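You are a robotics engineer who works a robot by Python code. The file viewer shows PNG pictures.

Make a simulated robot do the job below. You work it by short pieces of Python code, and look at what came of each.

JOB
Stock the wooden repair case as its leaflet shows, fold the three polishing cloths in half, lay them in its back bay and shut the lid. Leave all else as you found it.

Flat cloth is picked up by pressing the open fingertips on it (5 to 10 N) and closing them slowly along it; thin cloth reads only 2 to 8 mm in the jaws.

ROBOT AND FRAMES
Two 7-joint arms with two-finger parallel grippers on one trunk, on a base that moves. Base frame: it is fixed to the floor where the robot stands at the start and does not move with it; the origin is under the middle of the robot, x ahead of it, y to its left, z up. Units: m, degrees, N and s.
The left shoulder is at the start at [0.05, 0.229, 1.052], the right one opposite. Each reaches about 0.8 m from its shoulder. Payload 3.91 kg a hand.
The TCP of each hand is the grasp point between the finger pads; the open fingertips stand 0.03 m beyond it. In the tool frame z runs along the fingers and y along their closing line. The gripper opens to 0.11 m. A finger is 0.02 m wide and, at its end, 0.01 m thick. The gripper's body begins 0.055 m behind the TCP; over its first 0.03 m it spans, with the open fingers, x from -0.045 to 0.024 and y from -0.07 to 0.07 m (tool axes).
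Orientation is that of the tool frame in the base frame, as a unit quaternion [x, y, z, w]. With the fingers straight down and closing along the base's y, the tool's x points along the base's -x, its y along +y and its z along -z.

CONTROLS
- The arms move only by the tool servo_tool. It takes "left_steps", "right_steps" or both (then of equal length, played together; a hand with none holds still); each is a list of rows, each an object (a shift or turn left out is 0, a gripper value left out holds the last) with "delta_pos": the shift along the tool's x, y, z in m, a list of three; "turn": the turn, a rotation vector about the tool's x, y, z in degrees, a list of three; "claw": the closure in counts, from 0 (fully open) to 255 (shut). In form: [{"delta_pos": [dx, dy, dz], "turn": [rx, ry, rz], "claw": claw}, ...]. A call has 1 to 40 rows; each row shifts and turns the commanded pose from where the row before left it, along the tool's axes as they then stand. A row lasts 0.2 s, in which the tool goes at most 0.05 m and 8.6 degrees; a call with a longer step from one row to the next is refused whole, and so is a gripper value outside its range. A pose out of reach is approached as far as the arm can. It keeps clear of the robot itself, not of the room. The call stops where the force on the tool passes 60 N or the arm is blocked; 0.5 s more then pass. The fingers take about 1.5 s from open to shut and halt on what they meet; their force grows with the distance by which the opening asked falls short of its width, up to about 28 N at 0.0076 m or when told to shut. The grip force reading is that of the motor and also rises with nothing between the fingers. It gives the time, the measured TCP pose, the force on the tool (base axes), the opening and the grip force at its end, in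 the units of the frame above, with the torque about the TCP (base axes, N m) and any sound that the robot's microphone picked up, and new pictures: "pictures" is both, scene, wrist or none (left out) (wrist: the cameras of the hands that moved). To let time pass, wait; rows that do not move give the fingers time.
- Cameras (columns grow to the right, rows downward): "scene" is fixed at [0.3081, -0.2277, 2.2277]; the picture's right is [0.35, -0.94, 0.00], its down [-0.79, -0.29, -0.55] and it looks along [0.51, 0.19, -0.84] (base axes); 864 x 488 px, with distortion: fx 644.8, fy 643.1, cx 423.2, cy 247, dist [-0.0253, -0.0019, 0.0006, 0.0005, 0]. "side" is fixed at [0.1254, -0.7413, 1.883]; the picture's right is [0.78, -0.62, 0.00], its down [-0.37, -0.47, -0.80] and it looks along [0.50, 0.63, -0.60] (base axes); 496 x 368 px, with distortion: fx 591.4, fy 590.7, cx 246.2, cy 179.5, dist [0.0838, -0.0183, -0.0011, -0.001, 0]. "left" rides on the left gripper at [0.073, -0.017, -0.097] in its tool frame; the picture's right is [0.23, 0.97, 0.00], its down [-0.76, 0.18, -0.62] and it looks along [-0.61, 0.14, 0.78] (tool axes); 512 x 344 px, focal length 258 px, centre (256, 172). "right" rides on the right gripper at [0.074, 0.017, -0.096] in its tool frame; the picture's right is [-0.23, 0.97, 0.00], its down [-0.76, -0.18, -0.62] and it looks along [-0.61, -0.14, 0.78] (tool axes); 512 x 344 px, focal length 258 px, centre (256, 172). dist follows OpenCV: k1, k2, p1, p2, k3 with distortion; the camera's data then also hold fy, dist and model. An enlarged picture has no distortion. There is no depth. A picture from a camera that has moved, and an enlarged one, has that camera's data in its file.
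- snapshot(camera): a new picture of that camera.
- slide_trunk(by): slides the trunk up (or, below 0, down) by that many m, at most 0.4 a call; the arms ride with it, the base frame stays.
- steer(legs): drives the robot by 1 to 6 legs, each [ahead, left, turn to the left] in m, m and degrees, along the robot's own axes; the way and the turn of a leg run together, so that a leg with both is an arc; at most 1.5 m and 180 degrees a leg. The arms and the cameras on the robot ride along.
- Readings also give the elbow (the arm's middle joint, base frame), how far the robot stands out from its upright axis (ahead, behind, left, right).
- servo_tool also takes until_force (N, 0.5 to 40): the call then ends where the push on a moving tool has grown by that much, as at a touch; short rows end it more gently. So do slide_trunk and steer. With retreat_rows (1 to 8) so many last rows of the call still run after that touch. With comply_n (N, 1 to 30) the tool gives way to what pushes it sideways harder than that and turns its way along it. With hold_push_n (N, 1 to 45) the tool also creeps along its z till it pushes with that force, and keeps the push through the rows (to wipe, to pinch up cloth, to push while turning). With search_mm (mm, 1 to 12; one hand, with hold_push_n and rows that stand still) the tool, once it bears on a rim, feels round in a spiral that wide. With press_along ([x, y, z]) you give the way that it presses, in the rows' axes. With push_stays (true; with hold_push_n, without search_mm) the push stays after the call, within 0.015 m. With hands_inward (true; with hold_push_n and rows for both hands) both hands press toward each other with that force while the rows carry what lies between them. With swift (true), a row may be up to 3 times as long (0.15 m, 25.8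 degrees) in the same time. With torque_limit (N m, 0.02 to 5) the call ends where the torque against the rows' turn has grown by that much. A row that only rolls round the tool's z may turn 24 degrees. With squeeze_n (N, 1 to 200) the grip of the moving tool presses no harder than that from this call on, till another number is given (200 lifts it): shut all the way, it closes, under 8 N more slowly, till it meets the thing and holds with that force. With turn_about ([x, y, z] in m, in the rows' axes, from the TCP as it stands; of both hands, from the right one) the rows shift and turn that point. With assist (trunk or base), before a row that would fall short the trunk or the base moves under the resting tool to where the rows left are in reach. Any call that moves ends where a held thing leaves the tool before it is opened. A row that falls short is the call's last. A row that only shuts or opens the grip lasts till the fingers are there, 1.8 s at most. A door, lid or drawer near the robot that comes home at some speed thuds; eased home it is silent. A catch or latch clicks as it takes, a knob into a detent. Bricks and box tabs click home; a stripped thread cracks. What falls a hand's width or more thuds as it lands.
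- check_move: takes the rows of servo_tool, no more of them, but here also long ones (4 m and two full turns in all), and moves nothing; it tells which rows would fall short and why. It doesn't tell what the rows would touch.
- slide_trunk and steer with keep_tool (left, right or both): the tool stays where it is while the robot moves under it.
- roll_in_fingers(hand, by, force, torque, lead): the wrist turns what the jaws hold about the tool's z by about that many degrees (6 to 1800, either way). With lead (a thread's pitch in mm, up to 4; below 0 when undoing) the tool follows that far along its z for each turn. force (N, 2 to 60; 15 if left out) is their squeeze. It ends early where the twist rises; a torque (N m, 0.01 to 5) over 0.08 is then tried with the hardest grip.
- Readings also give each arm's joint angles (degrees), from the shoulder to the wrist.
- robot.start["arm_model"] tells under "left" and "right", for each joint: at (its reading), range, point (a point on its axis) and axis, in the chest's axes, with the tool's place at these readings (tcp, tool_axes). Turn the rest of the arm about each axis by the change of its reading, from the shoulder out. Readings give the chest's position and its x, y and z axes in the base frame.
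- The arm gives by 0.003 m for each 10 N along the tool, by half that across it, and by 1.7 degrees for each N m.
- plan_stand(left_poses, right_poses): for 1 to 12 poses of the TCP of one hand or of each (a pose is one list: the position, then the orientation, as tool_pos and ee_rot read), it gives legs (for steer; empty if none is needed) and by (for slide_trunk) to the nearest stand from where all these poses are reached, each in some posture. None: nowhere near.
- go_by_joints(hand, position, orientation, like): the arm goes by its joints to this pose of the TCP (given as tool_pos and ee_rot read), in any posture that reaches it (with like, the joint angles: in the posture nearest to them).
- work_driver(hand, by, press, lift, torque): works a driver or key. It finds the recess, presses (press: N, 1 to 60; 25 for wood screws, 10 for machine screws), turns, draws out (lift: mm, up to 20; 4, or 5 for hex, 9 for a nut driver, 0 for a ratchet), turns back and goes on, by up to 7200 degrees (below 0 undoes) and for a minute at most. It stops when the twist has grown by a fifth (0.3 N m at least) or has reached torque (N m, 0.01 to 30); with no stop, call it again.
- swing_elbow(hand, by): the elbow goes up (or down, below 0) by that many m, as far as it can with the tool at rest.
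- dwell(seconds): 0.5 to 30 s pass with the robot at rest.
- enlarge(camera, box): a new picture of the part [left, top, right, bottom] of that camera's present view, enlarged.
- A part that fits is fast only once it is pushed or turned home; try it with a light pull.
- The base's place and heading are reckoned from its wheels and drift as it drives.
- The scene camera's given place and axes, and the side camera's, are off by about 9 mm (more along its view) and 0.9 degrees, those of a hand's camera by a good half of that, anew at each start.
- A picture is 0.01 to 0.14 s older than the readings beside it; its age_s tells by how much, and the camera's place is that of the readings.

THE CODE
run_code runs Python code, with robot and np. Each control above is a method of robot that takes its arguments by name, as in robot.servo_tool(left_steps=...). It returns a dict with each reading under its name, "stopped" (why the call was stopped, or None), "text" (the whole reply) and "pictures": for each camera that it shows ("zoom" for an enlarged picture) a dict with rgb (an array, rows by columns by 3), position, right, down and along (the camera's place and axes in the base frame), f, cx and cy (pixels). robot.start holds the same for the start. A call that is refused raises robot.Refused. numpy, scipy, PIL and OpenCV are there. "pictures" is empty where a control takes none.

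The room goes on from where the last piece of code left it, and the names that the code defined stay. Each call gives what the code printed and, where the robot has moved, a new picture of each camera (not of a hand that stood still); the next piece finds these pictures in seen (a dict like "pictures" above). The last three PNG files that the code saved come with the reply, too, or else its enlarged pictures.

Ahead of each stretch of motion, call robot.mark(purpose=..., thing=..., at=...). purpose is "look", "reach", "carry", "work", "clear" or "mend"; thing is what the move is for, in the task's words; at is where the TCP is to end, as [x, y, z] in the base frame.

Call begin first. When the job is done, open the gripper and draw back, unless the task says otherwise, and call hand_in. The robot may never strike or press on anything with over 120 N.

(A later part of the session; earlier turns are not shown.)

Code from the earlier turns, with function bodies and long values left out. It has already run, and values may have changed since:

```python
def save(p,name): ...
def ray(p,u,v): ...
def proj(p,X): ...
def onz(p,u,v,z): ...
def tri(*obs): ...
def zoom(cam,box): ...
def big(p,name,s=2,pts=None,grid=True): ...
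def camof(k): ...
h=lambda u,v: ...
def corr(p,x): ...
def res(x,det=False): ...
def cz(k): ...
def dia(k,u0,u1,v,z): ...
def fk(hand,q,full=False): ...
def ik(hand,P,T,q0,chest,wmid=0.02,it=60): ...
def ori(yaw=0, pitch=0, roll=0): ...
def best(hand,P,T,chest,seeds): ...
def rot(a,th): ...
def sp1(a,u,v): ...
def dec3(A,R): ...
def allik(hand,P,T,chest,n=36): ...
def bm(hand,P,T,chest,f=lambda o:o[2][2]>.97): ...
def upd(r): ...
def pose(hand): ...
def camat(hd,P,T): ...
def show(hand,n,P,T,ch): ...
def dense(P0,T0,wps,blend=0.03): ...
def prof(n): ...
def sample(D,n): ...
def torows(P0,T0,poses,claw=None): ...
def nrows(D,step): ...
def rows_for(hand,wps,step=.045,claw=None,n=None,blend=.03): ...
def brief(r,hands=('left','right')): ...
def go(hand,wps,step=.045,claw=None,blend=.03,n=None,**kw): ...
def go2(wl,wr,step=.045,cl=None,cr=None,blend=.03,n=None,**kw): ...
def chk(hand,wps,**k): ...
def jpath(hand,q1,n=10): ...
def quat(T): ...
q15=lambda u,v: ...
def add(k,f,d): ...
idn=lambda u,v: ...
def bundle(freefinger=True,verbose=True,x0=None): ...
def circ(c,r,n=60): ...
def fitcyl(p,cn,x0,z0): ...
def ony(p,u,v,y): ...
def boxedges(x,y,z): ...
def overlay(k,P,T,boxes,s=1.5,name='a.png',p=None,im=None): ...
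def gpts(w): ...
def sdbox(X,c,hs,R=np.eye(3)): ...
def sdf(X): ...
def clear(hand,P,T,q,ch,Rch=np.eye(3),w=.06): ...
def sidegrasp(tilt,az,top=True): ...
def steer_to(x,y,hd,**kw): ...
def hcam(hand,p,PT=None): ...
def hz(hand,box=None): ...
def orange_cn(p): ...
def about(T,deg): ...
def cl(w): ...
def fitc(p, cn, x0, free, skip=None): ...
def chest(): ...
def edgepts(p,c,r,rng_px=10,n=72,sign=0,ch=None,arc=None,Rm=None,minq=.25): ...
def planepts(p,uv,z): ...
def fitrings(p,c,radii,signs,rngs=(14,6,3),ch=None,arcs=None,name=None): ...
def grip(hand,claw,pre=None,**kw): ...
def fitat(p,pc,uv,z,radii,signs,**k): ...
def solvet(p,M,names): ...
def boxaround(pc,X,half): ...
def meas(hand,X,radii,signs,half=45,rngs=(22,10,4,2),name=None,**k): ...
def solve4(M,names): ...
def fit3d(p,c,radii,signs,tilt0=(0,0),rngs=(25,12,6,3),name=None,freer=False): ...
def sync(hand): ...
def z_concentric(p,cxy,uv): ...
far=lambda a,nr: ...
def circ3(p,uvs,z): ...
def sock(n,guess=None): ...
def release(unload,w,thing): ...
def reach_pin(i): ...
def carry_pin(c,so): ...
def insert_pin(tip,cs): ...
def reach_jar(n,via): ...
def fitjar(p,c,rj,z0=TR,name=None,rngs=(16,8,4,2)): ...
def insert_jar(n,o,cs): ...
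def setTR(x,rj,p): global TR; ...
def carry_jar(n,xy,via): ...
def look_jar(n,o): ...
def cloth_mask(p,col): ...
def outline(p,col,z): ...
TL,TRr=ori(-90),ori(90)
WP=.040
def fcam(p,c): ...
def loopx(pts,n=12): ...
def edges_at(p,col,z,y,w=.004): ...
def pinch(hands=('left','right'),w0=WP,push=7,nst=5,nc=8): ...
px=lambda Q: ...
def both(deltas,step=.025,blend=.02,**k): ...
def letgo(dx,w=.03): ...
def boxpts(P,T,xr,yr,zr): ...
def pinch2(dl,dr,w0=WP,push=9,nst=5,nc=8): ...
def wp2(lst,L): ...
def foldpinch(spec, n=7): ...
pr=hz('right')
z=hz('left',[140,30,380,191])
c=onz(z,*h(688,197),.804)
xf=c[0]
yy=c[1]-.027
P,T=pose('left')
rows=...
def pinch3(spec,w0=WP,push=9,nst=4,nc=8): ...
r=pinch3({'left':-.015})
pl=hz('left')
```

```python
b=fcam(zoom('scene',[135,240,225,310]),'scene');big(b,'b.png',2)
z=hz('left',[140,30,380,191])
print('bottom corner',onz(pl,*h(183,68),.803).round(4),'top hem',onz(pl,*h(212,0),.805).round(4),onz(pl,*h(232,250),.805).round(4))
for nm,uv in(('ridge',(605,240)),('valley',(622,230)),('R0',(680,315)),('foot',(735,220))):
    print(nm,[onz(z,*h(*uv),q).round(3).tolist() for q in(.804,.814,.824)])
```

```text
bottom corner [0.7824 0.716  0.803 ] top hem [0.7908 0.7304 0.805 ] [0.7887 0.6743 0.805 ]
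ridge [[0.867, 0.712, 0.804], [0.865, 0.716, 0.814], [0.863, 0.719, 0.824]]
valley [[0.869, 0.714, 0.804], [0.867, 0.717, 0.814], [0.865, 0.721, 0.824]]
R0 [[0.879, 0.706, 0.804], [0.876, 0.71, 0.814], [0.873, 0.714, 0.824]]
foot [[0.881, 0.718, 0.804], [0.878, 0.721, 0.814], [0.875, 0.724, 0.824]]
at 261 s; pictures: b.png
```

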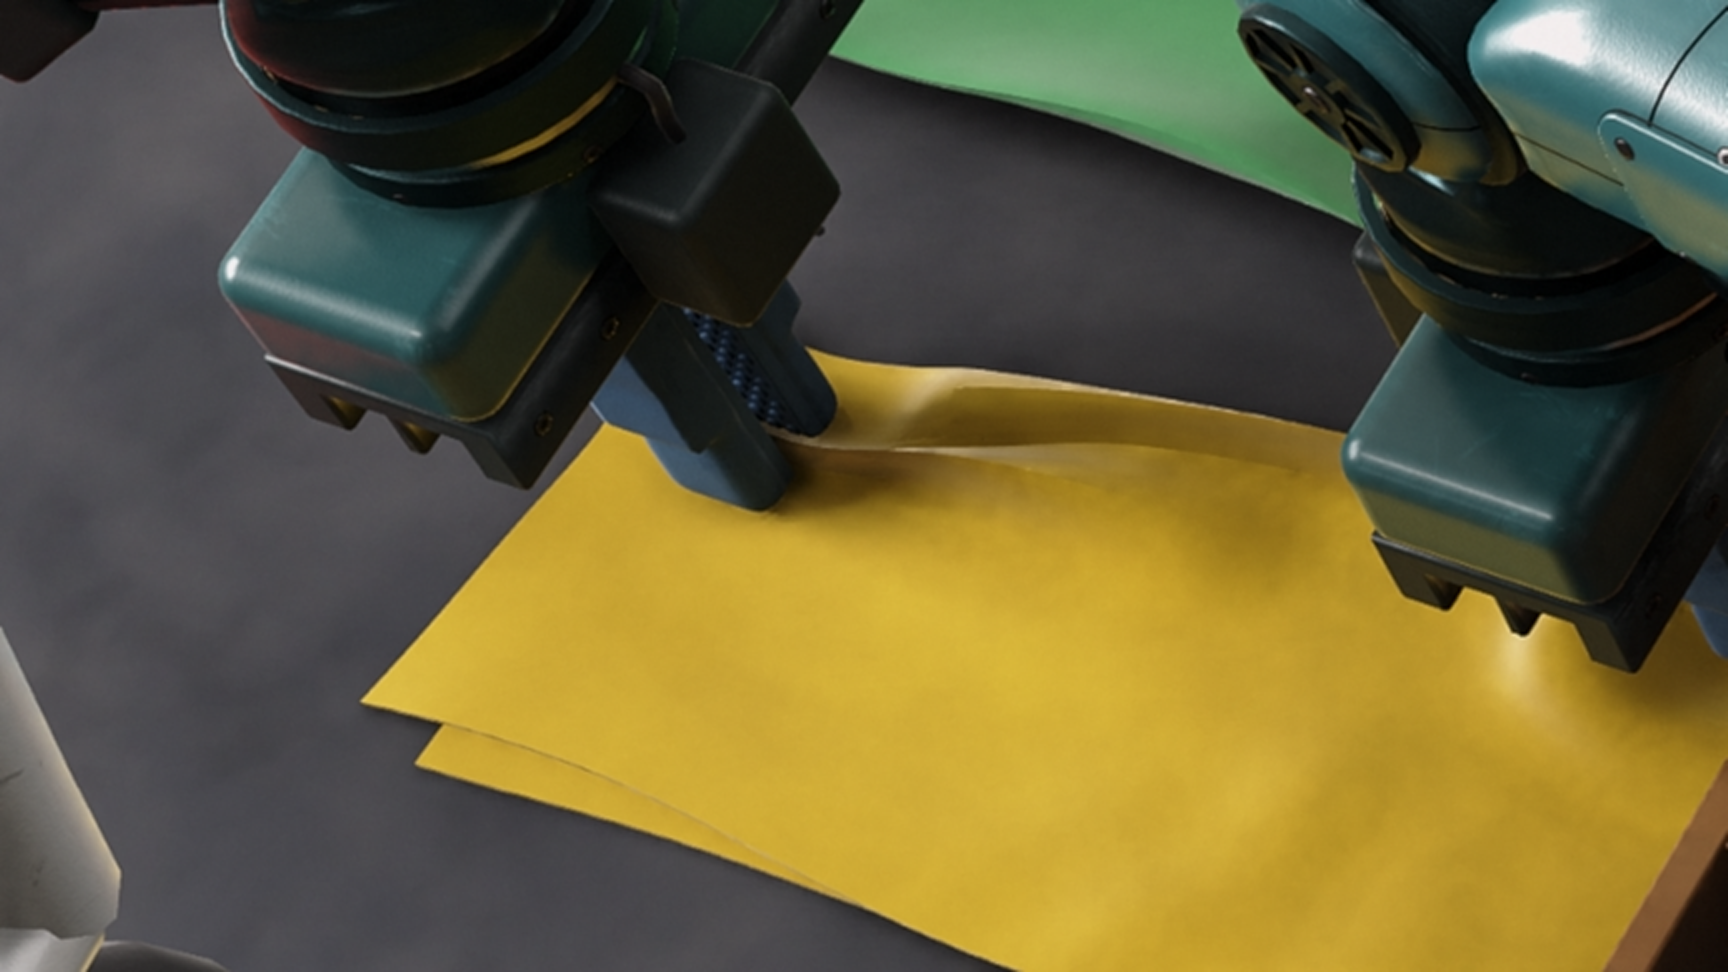

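```python
robot.mark(purpose='mend',thing='yellow polishing cloth',at=[.878,.69,.84])
P,T=pose('left');n=6;v=T.T@np.array([-.017/n,0,0])
rows=[{'delta_pos':[float(x) for x in v],'claw':cl(.004+.032*(i+1)/n)} for i in range(n)]
r=upd(robot.servo_tool(left_steps=rows,hold_push_n=6));brief(r)
big(hz('left'),'l0.png')
P,T=pose('left')
r=go('left',[(P+[0,0,.026],TL),(np.array([.878,P[1],P[2]+.03]),TL)],step=.018,blend=.008,claw=cl(WP))
pl=hz('left');big(pl,'l.png')
b=fcam(zoom('scene',[135,240,225,310]),'scene');big(b,'b.png',1)
```

```text
t=262.4 stopped=None
 left [0.8426 0.691  0.8343] q[0.706, 0.708, 0.002, 0.003] F[2.3, -0.6, 4.7] w=0.0353 g=0.1 j=[ 75.  56. -98. 116.  73. -76. -28.]
 right [0.8909 0.4881 0.8399] q[0.71, -0.705, -0.001, 0.001] F[-0.2, 0.8, 2.0] w=0.0026 g=28.0 j=[ 75.  10. -94.  85.  76. -82. -14.]
  left joints allow a turn about the tool's z of: [140.0, -200.0]
t=263.9 stopped=None
 left [0.8764 0.6917 0.8622] q[0.707, 0.707, -0.004, -0.005] F[-0.2, -0.5, 0.4] w=0.0403 g=0.0 j=[ 78.  53. -95. 109.  79. -80. -32.]
  left joints allow a turn about the tool's z of: [140.0, -200.0]
at 264 s; pictures: scene, left, side, l0.png, l.png, b.png
```

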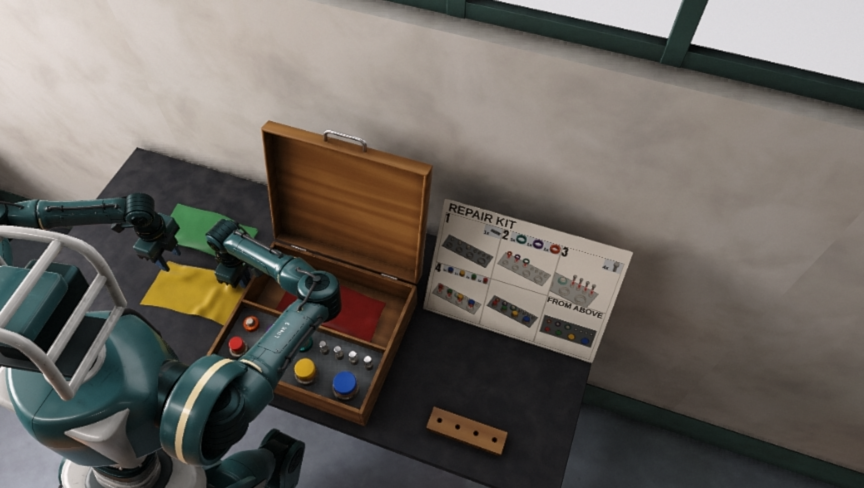

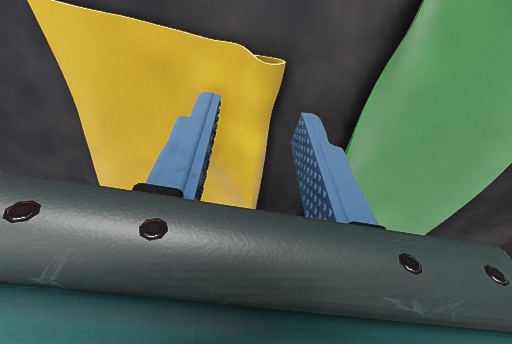

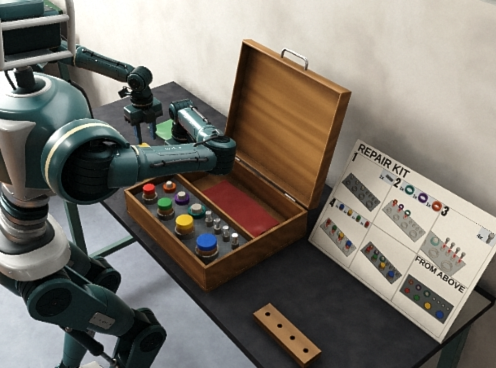

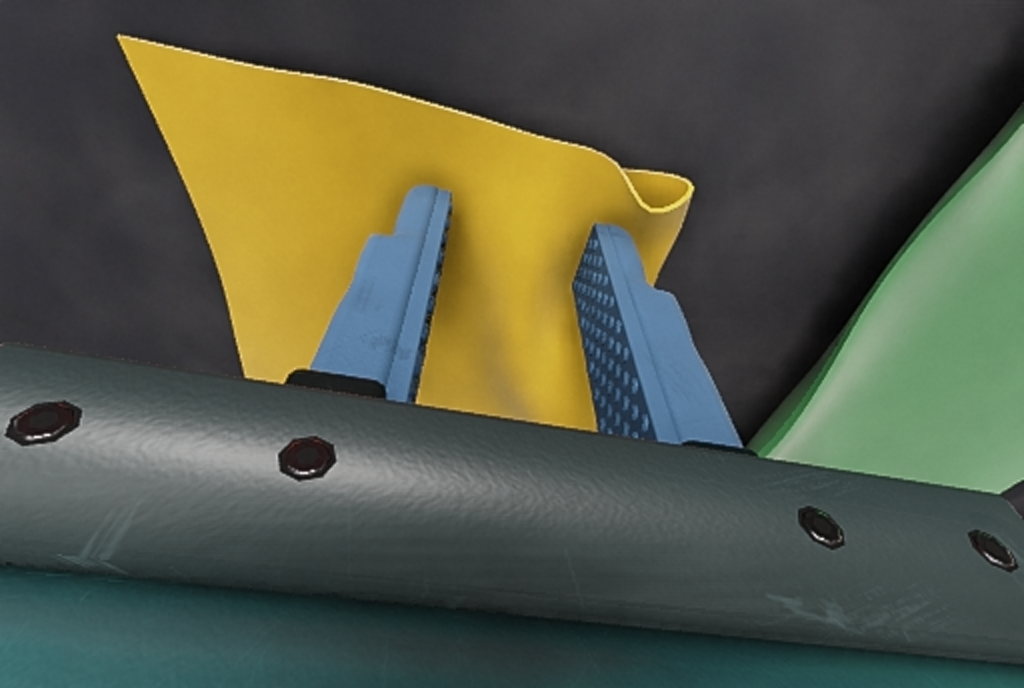

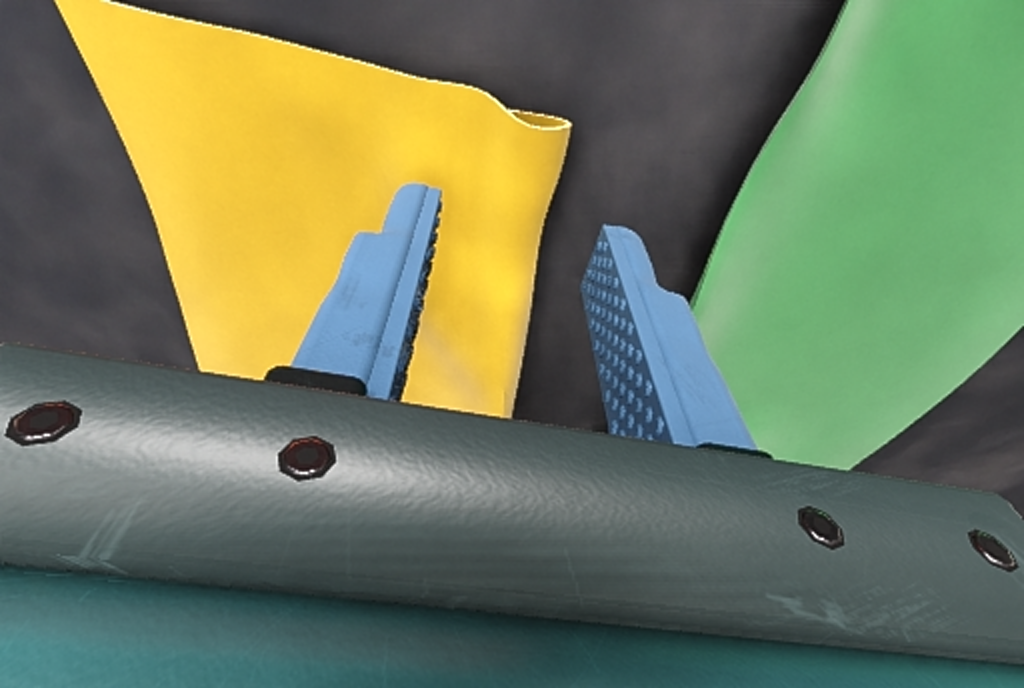

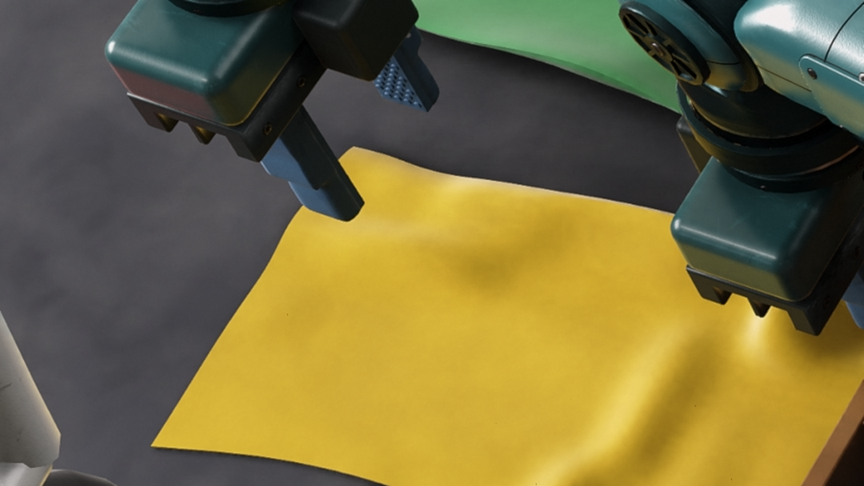

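```python
b2=dict(b);b2['position']=np.array(b['position'])+np.array([-.001,.003,0])
print('fold corner',tri((pl,*h(571,125)),(b2,353,147)))
print('top hem corner',onz(b2,151,446,.804).round(4), onz(pl,*h(55,0),.804).round(4))
z=hz('left',[200,30,340,215]);big(z,'a.png',2);print(z['rgb'].shape)
for y in (.62,.64,.66,.68,.70,.71):
    print(y,[np.round(edges_at(pl,'yellow',q,y),4).tolist() for q in(.805,.815)])
c=fcam(zoom('side',[130,100,190,145]),'side');big(c,'c.png',2)
# silhouette of the fold from scene camera
for uv in((400,160),(450,173),(520,184),(600,198)):
    print([onz(b2,*uv,q).round(3).tolist() for q in(.805,.815,.825)])
```

```text
fold corner (array([0.8857, 0.7176, 0.8016]), [0.0002, 0.0002])
top hem corner [0.7506 0.7152 0.804 ] [0.7545 0.7178 0.804 ]
(344, 512, 3)
0.62 [[0.7709, 0.8916], [0.7777, 0.8906]]
0.64 [[0.7694, 0.8899], [0.7762, 0.8888]]
0.66 [[0.7675, 0.8881], [0.774, 0.887]]
0.68 [[0.7638, 0.8857], [0.771, 0.8849]]
0.7 [[0.7586, 0.8858], [0.7666, 0.8841]]
0.71 [[0.7566, 0.8856], [0.764, 0.8842]]
[[0.885, 0.696, 0.805], [0.881, 0.689, 0.815], [0.877, 0.683, 0.825]]
[[0.887, 0.675, 0.805], [0.882, 0.668, 0.815], [0.878, 0.662, 0.825]]
[[0.891, 0.648, 0.805], [0.887, 0.641, 0.815], [0.883, 0.635, 0.825]]
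[[0.896, 0.616, 0.805], [0.892, 0.61, 0.815], [0.888, 0.604, 0.825]]
at 264 s; pictures: a.png, c.png
```

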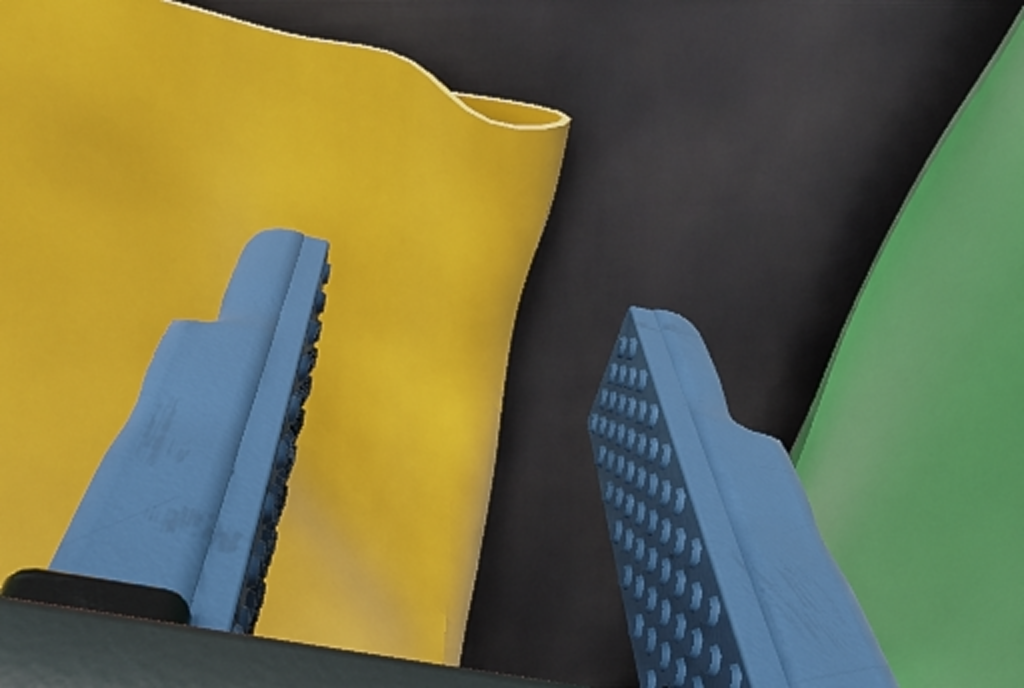

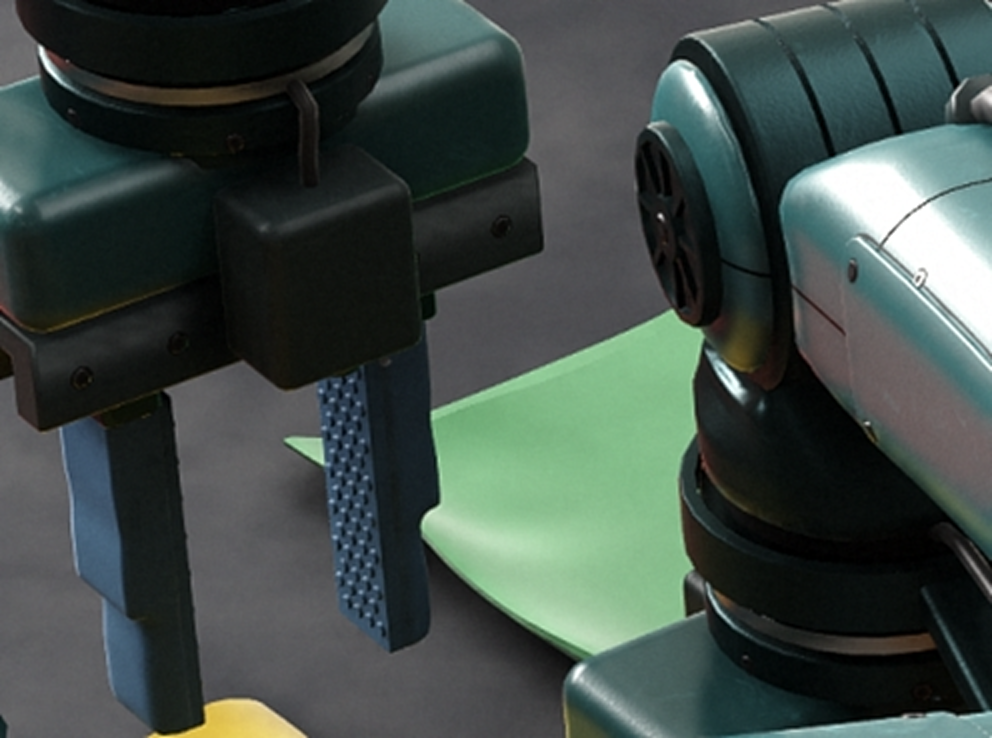

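```python
robot.mark(purpose='mend',thing='yellow polishing cloth',at=[.878,.69,.835])
r=go('left',[(np.array([.8665,.691,.8395]),TL)],step=.012,claw=cl(.03))
big(hz('left',[140,30,380,191]),'l0.png')
r=pinch3({'left':+.011},w0=.03,nc=6)
pl=hz('left');big(pl,'l.png')
big(hz('left',[140,30,380,191]),'l2.png')
```

```text
t=264.8 stopped=None
 left [0.8669 0.691  0.8384] q[0.707, 0.707, 0.0, 0.002] F[0.2, -0.2, 0.4] w=0.0304 g=0.0 j=[ 75.  53. -96. 110.  76. -77. -31.]
  left joints allow a turn about the tool's z of: [140.0, -200.0]
t=267.2 stopped=None
 left [0.8757 0.69   0.8341] q[0.707, 0.707, -0.001, -0.001] F[-5.8, -0.1, 10.8] w=0.005 g=3.7 j=[ 75.  52. -96. 107.  76. -77. -32.]
 right [0.8904 0.488  0.8401] q[0.71, -0.705, 0.0, 0.0] F[0.3, 0.8, 1.8] w=0.0026 g=28.0 j=[ 75.  10. -94.  85.  76. -82. -14.]
  left joints allow a turn about the tool's z of: [140.0, -210.0]
at 267 s; pictures: scene, left, side, l0.png, l.png, l2.png
```

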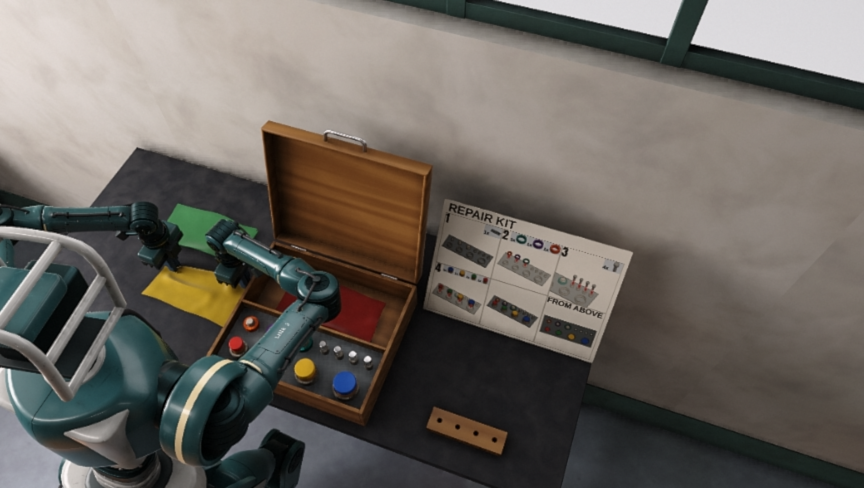

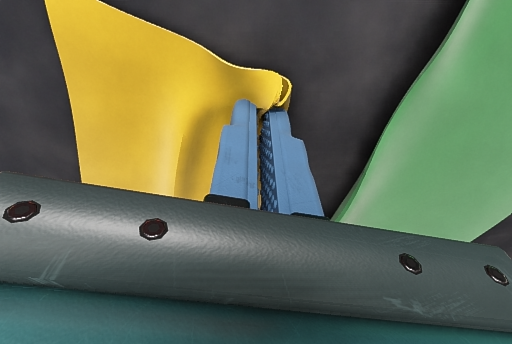

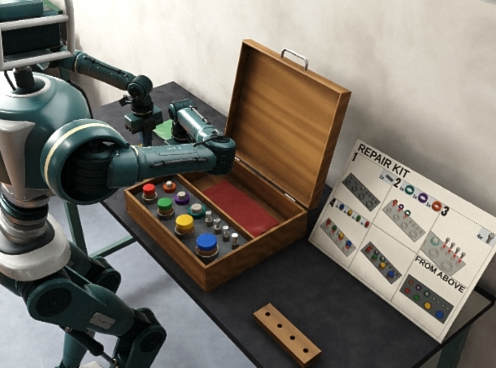

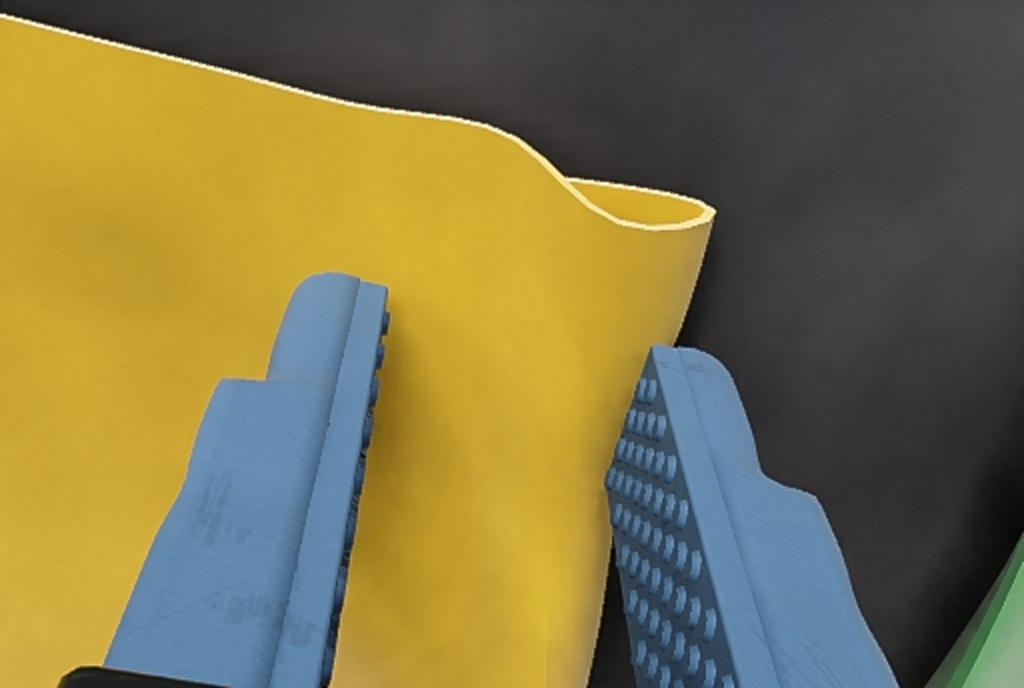

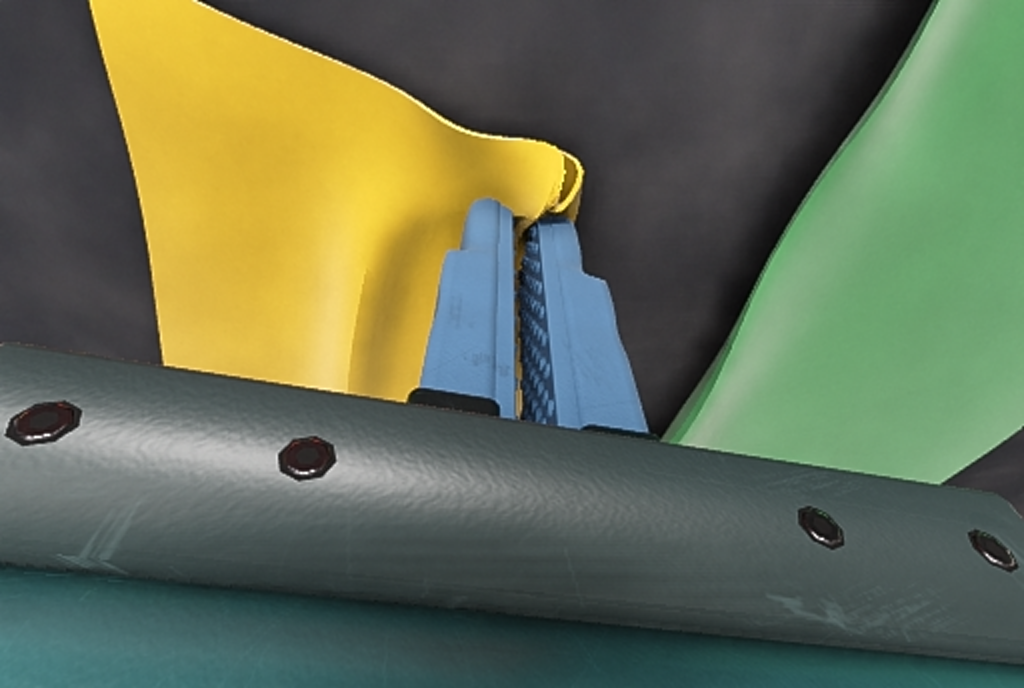

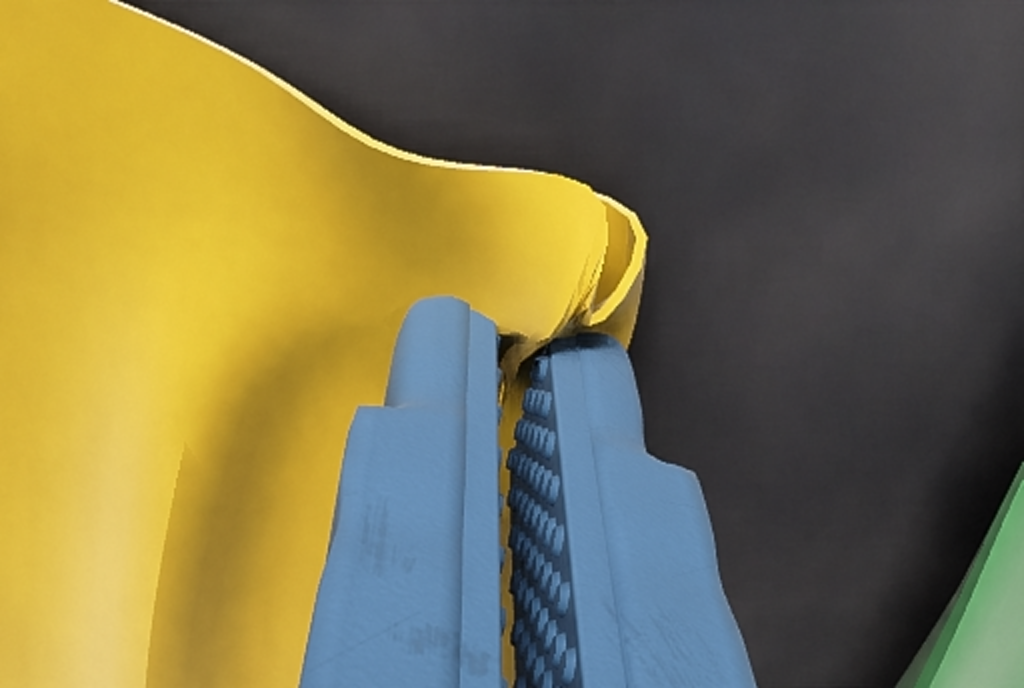

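```python
r=grip('left',255)
if r['left_width']>.001:
    robot.mark(purpose='carry',thing='yellow polishing cloth',at=[.86,.157,.865])
    r=go2([(np.array([.872,.691,.89]),TL),(np.array([.865,.691,.975]),TL)],[(np.array([.878,.489,.893]),TRr),(np.array([.865,.488,.976]),TRr)],step=.025,blend=.02,cl=255,cr=255)
pl=hz('left');pr=hz('right')
big(pl,'l.png');big(pr,'r.png')
b=fcam(zoom('scene',[120,200,280,320]),'scene');big(b,'b.png',1)
```

```text
t=267.5 stopped=None
 left [0.8757 0.69   0.8341] q[0.707, 0.707, 0.0, -0.002] F[-5.5, 0.0, 10.0] w=0.0046 g=3.7 j=[ 75.  52. -96. 107.  76. -77. -32.]
  left joints allow a turn about the tool's z of: [140.0, -210.0]
t=269.4 stopped=None
 left [0.8662 0.6924 0.9724] q[0.706, 0.708, 0.001, 0.005] F[0.5, -0.2, 0.1] w=0.0023 g=28.0 j=[ 89.  56. -87. 116.  90. -92. -31.]
 right [0.8648 0.4891 0.9758] q[-0.706, 0.708, 0.001, -0.001] F[-0.2, 0.2, 0.3] w=0.0026 g=28.3 j=[ 87.  11. -84.  96.  88. -95.  -6.]
  left joints allow a turn about the tool's z of: [140.0, -200.0]
  right joints allow a turn about the tool's z of: [180.0, -160.0]
at 271 s; pictures: scene, right, left, side, l.png, r.png, b.png
```

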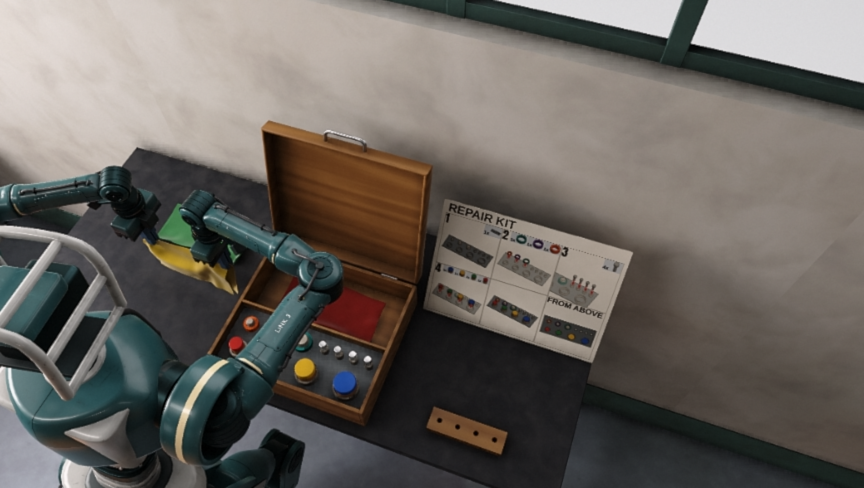

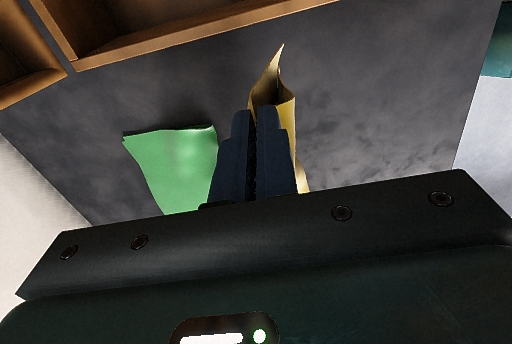

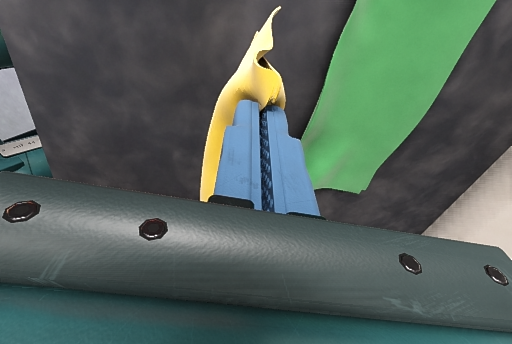

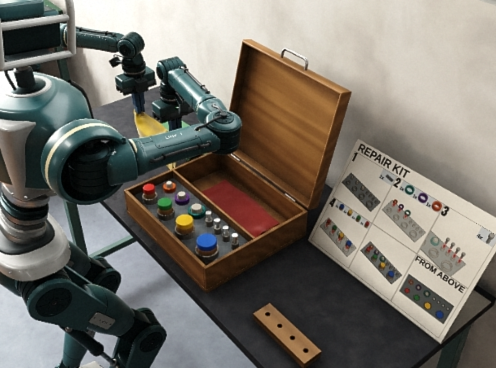

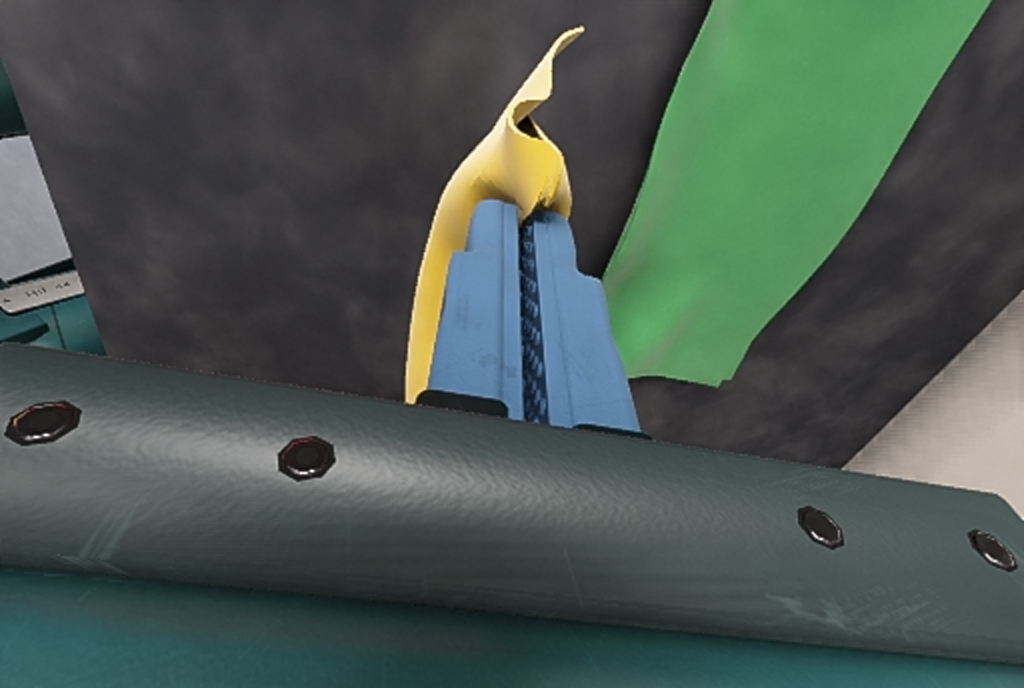

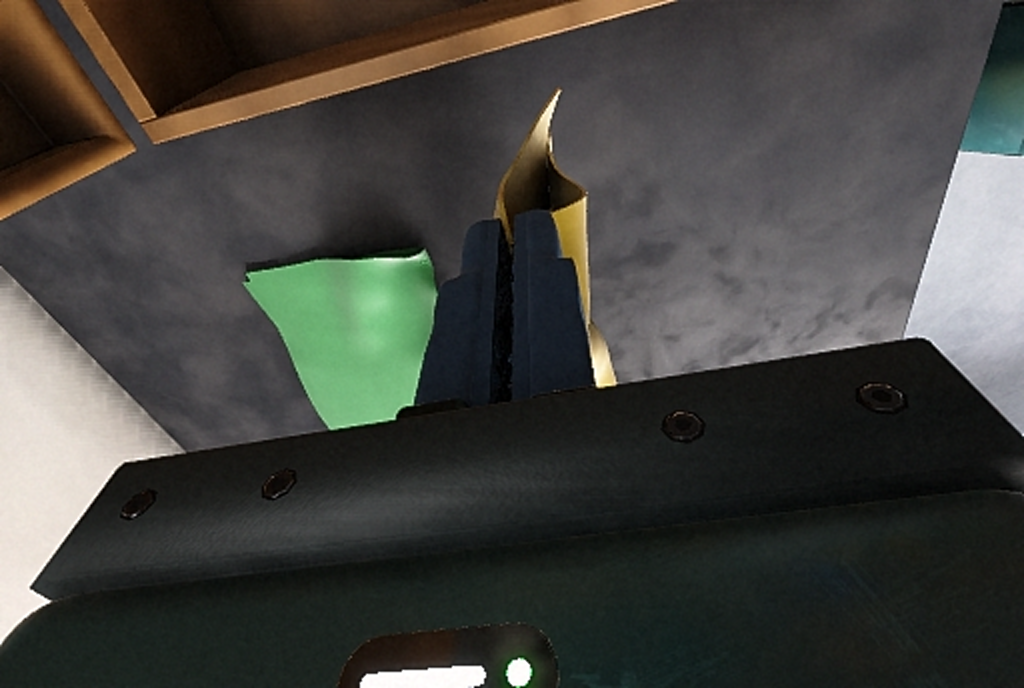

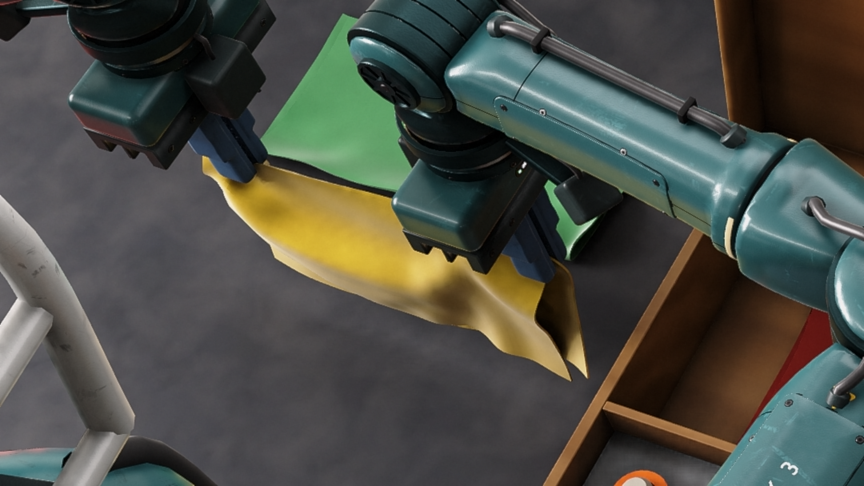

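```python
YY=.252
r=go2(*wp2([(.872,.575,1.062,0),(.915,.28,1.066,0),(.94,YY,1.025,4),(.966,YY,.972,10)],.206),step=.035,blend=.035,cl=255,cr=255)
pl=hz('left');pr=hz('right')
big(pl,'l.png');big(pr,'r.png')
big(zoom('side',[170,90,330,240]),'s.png',2)
```

```text
t=275.1 stopped=None
 left [0.9643 0.3537 0.9709] q[0.706, 0.703, 0.061, 0.062] F[-0.1, -0.5, 0.5] w=0.0023 g=28.4 j=[ 93.  -8. -94.  62.  85. -84. -20.]
 right [0.9658 0.1484 0.971 ] q[-0.704, 0.705, -0.064, 0.06] F[-0.6, 0.3, 0.6] w=0.0026 g=28.1 j=[ 84.  58. -81.  97.  81. -86. -52.]
  left joints allow a turn about the tool's z of: [150.0, -190.0]
  right joints allow a turn about the tool's z of: [220.0, -120.0]
at 276 s; pictures: scene, right, left, side, l.png, r.png, s.png
```

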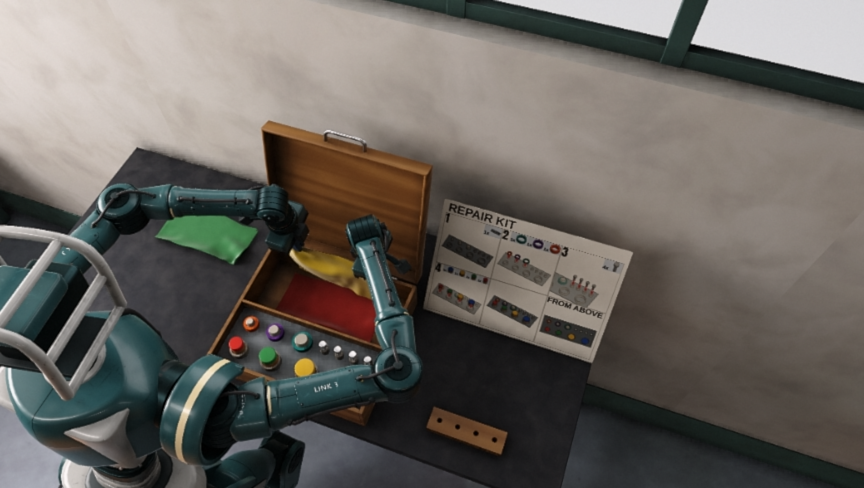

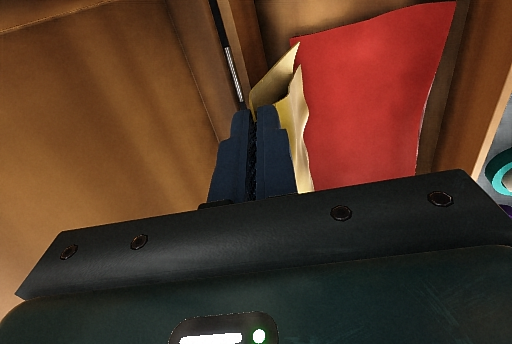

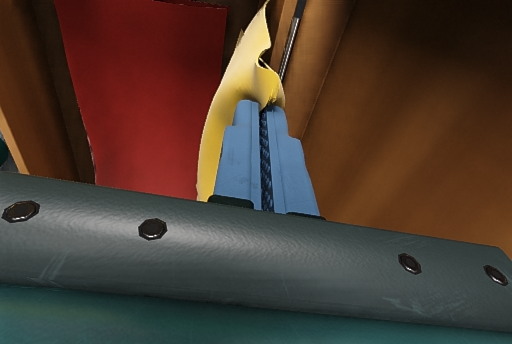

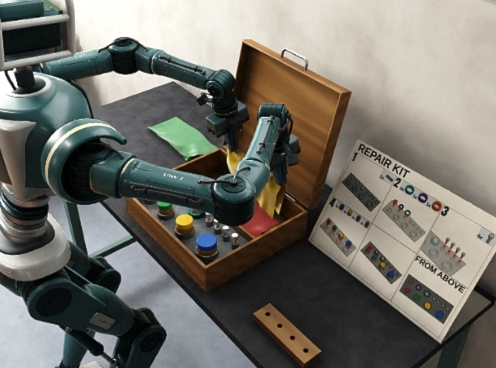

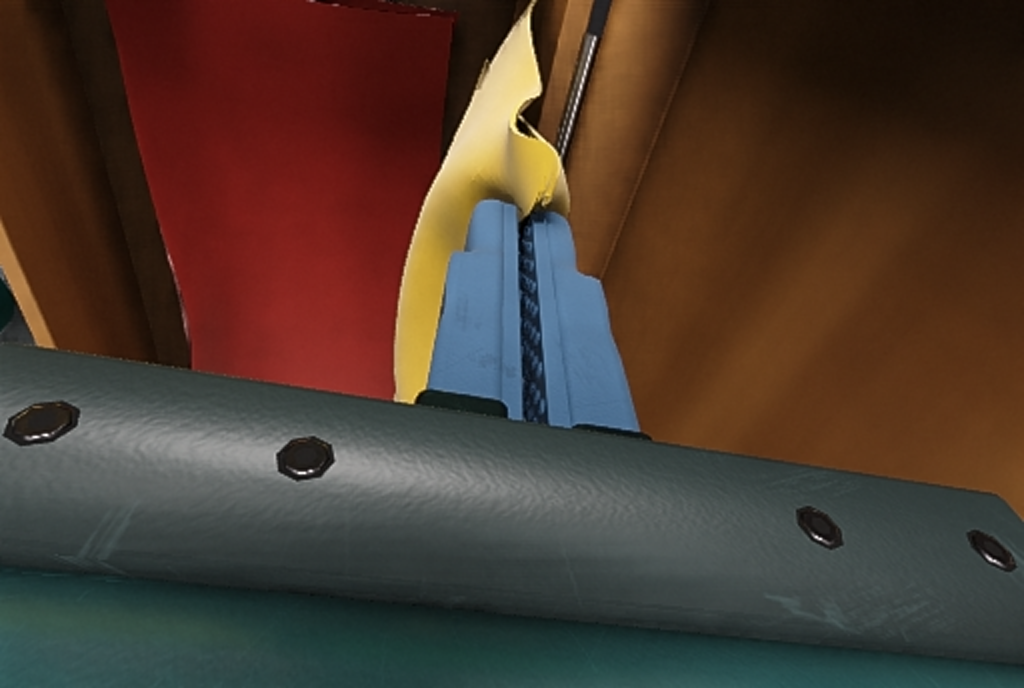

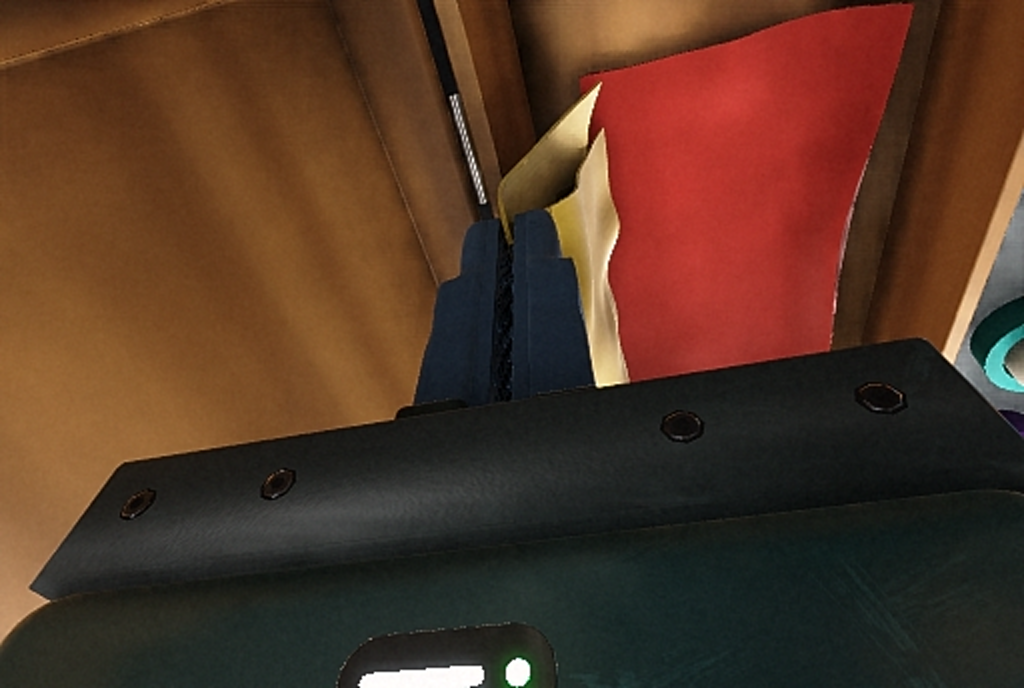

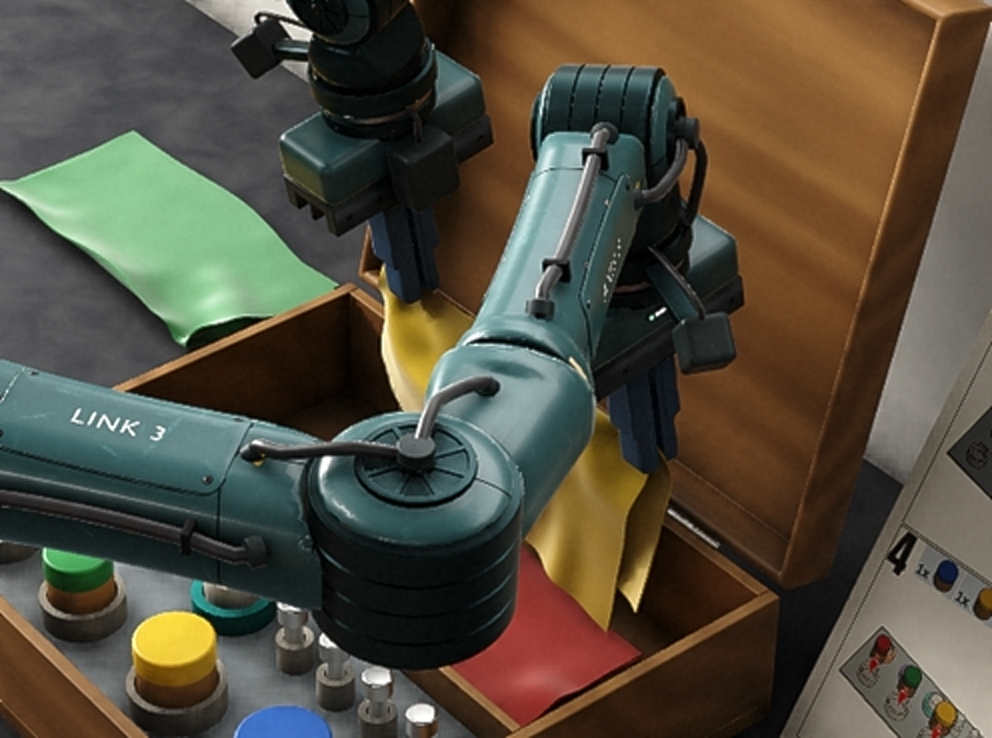

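```python
r=go2(*wp2([(.960,YY,.952,10),(.915,YY,.912,5),(.870,YY,.876,-2),(.847,YY,.866,-6)],.205),step=.02,blend=.012,cl=255,cr=255)
pl=hz('left');pr=hz('right')
big(pl,'l.png');big(pr,'r.png')
big(zoom('scene',[255,240,425,370]),'s.png',1)
```

```text
t=278.3 stopped=None
 left [0.8467 0.3557 0.8672] q[0.706, 0.706, -0.036, -0.04] F[0.3, -0.5, 0.4] w=0.0023 g=27.5 j=[ 81.  -5. -97.  76.  89. -83.  -8.]
 right [0.8475 0.1503 0.8647] q[-0.705, 0.707, 0.04, -0.036] F[0.1, 0.3, 0.3] w=0.0026 g=27.8 j=[ 72.  66. -87. 109.  83. -84. -47.]
  left joints allow a turn about the tool's z of: [160.0, -180.0]
  right joints allow a turn about the tool's z of: [220.0, -120.0]
at 278 s; pictures: scene, right, left, side, l.png, r.png, s.png
```

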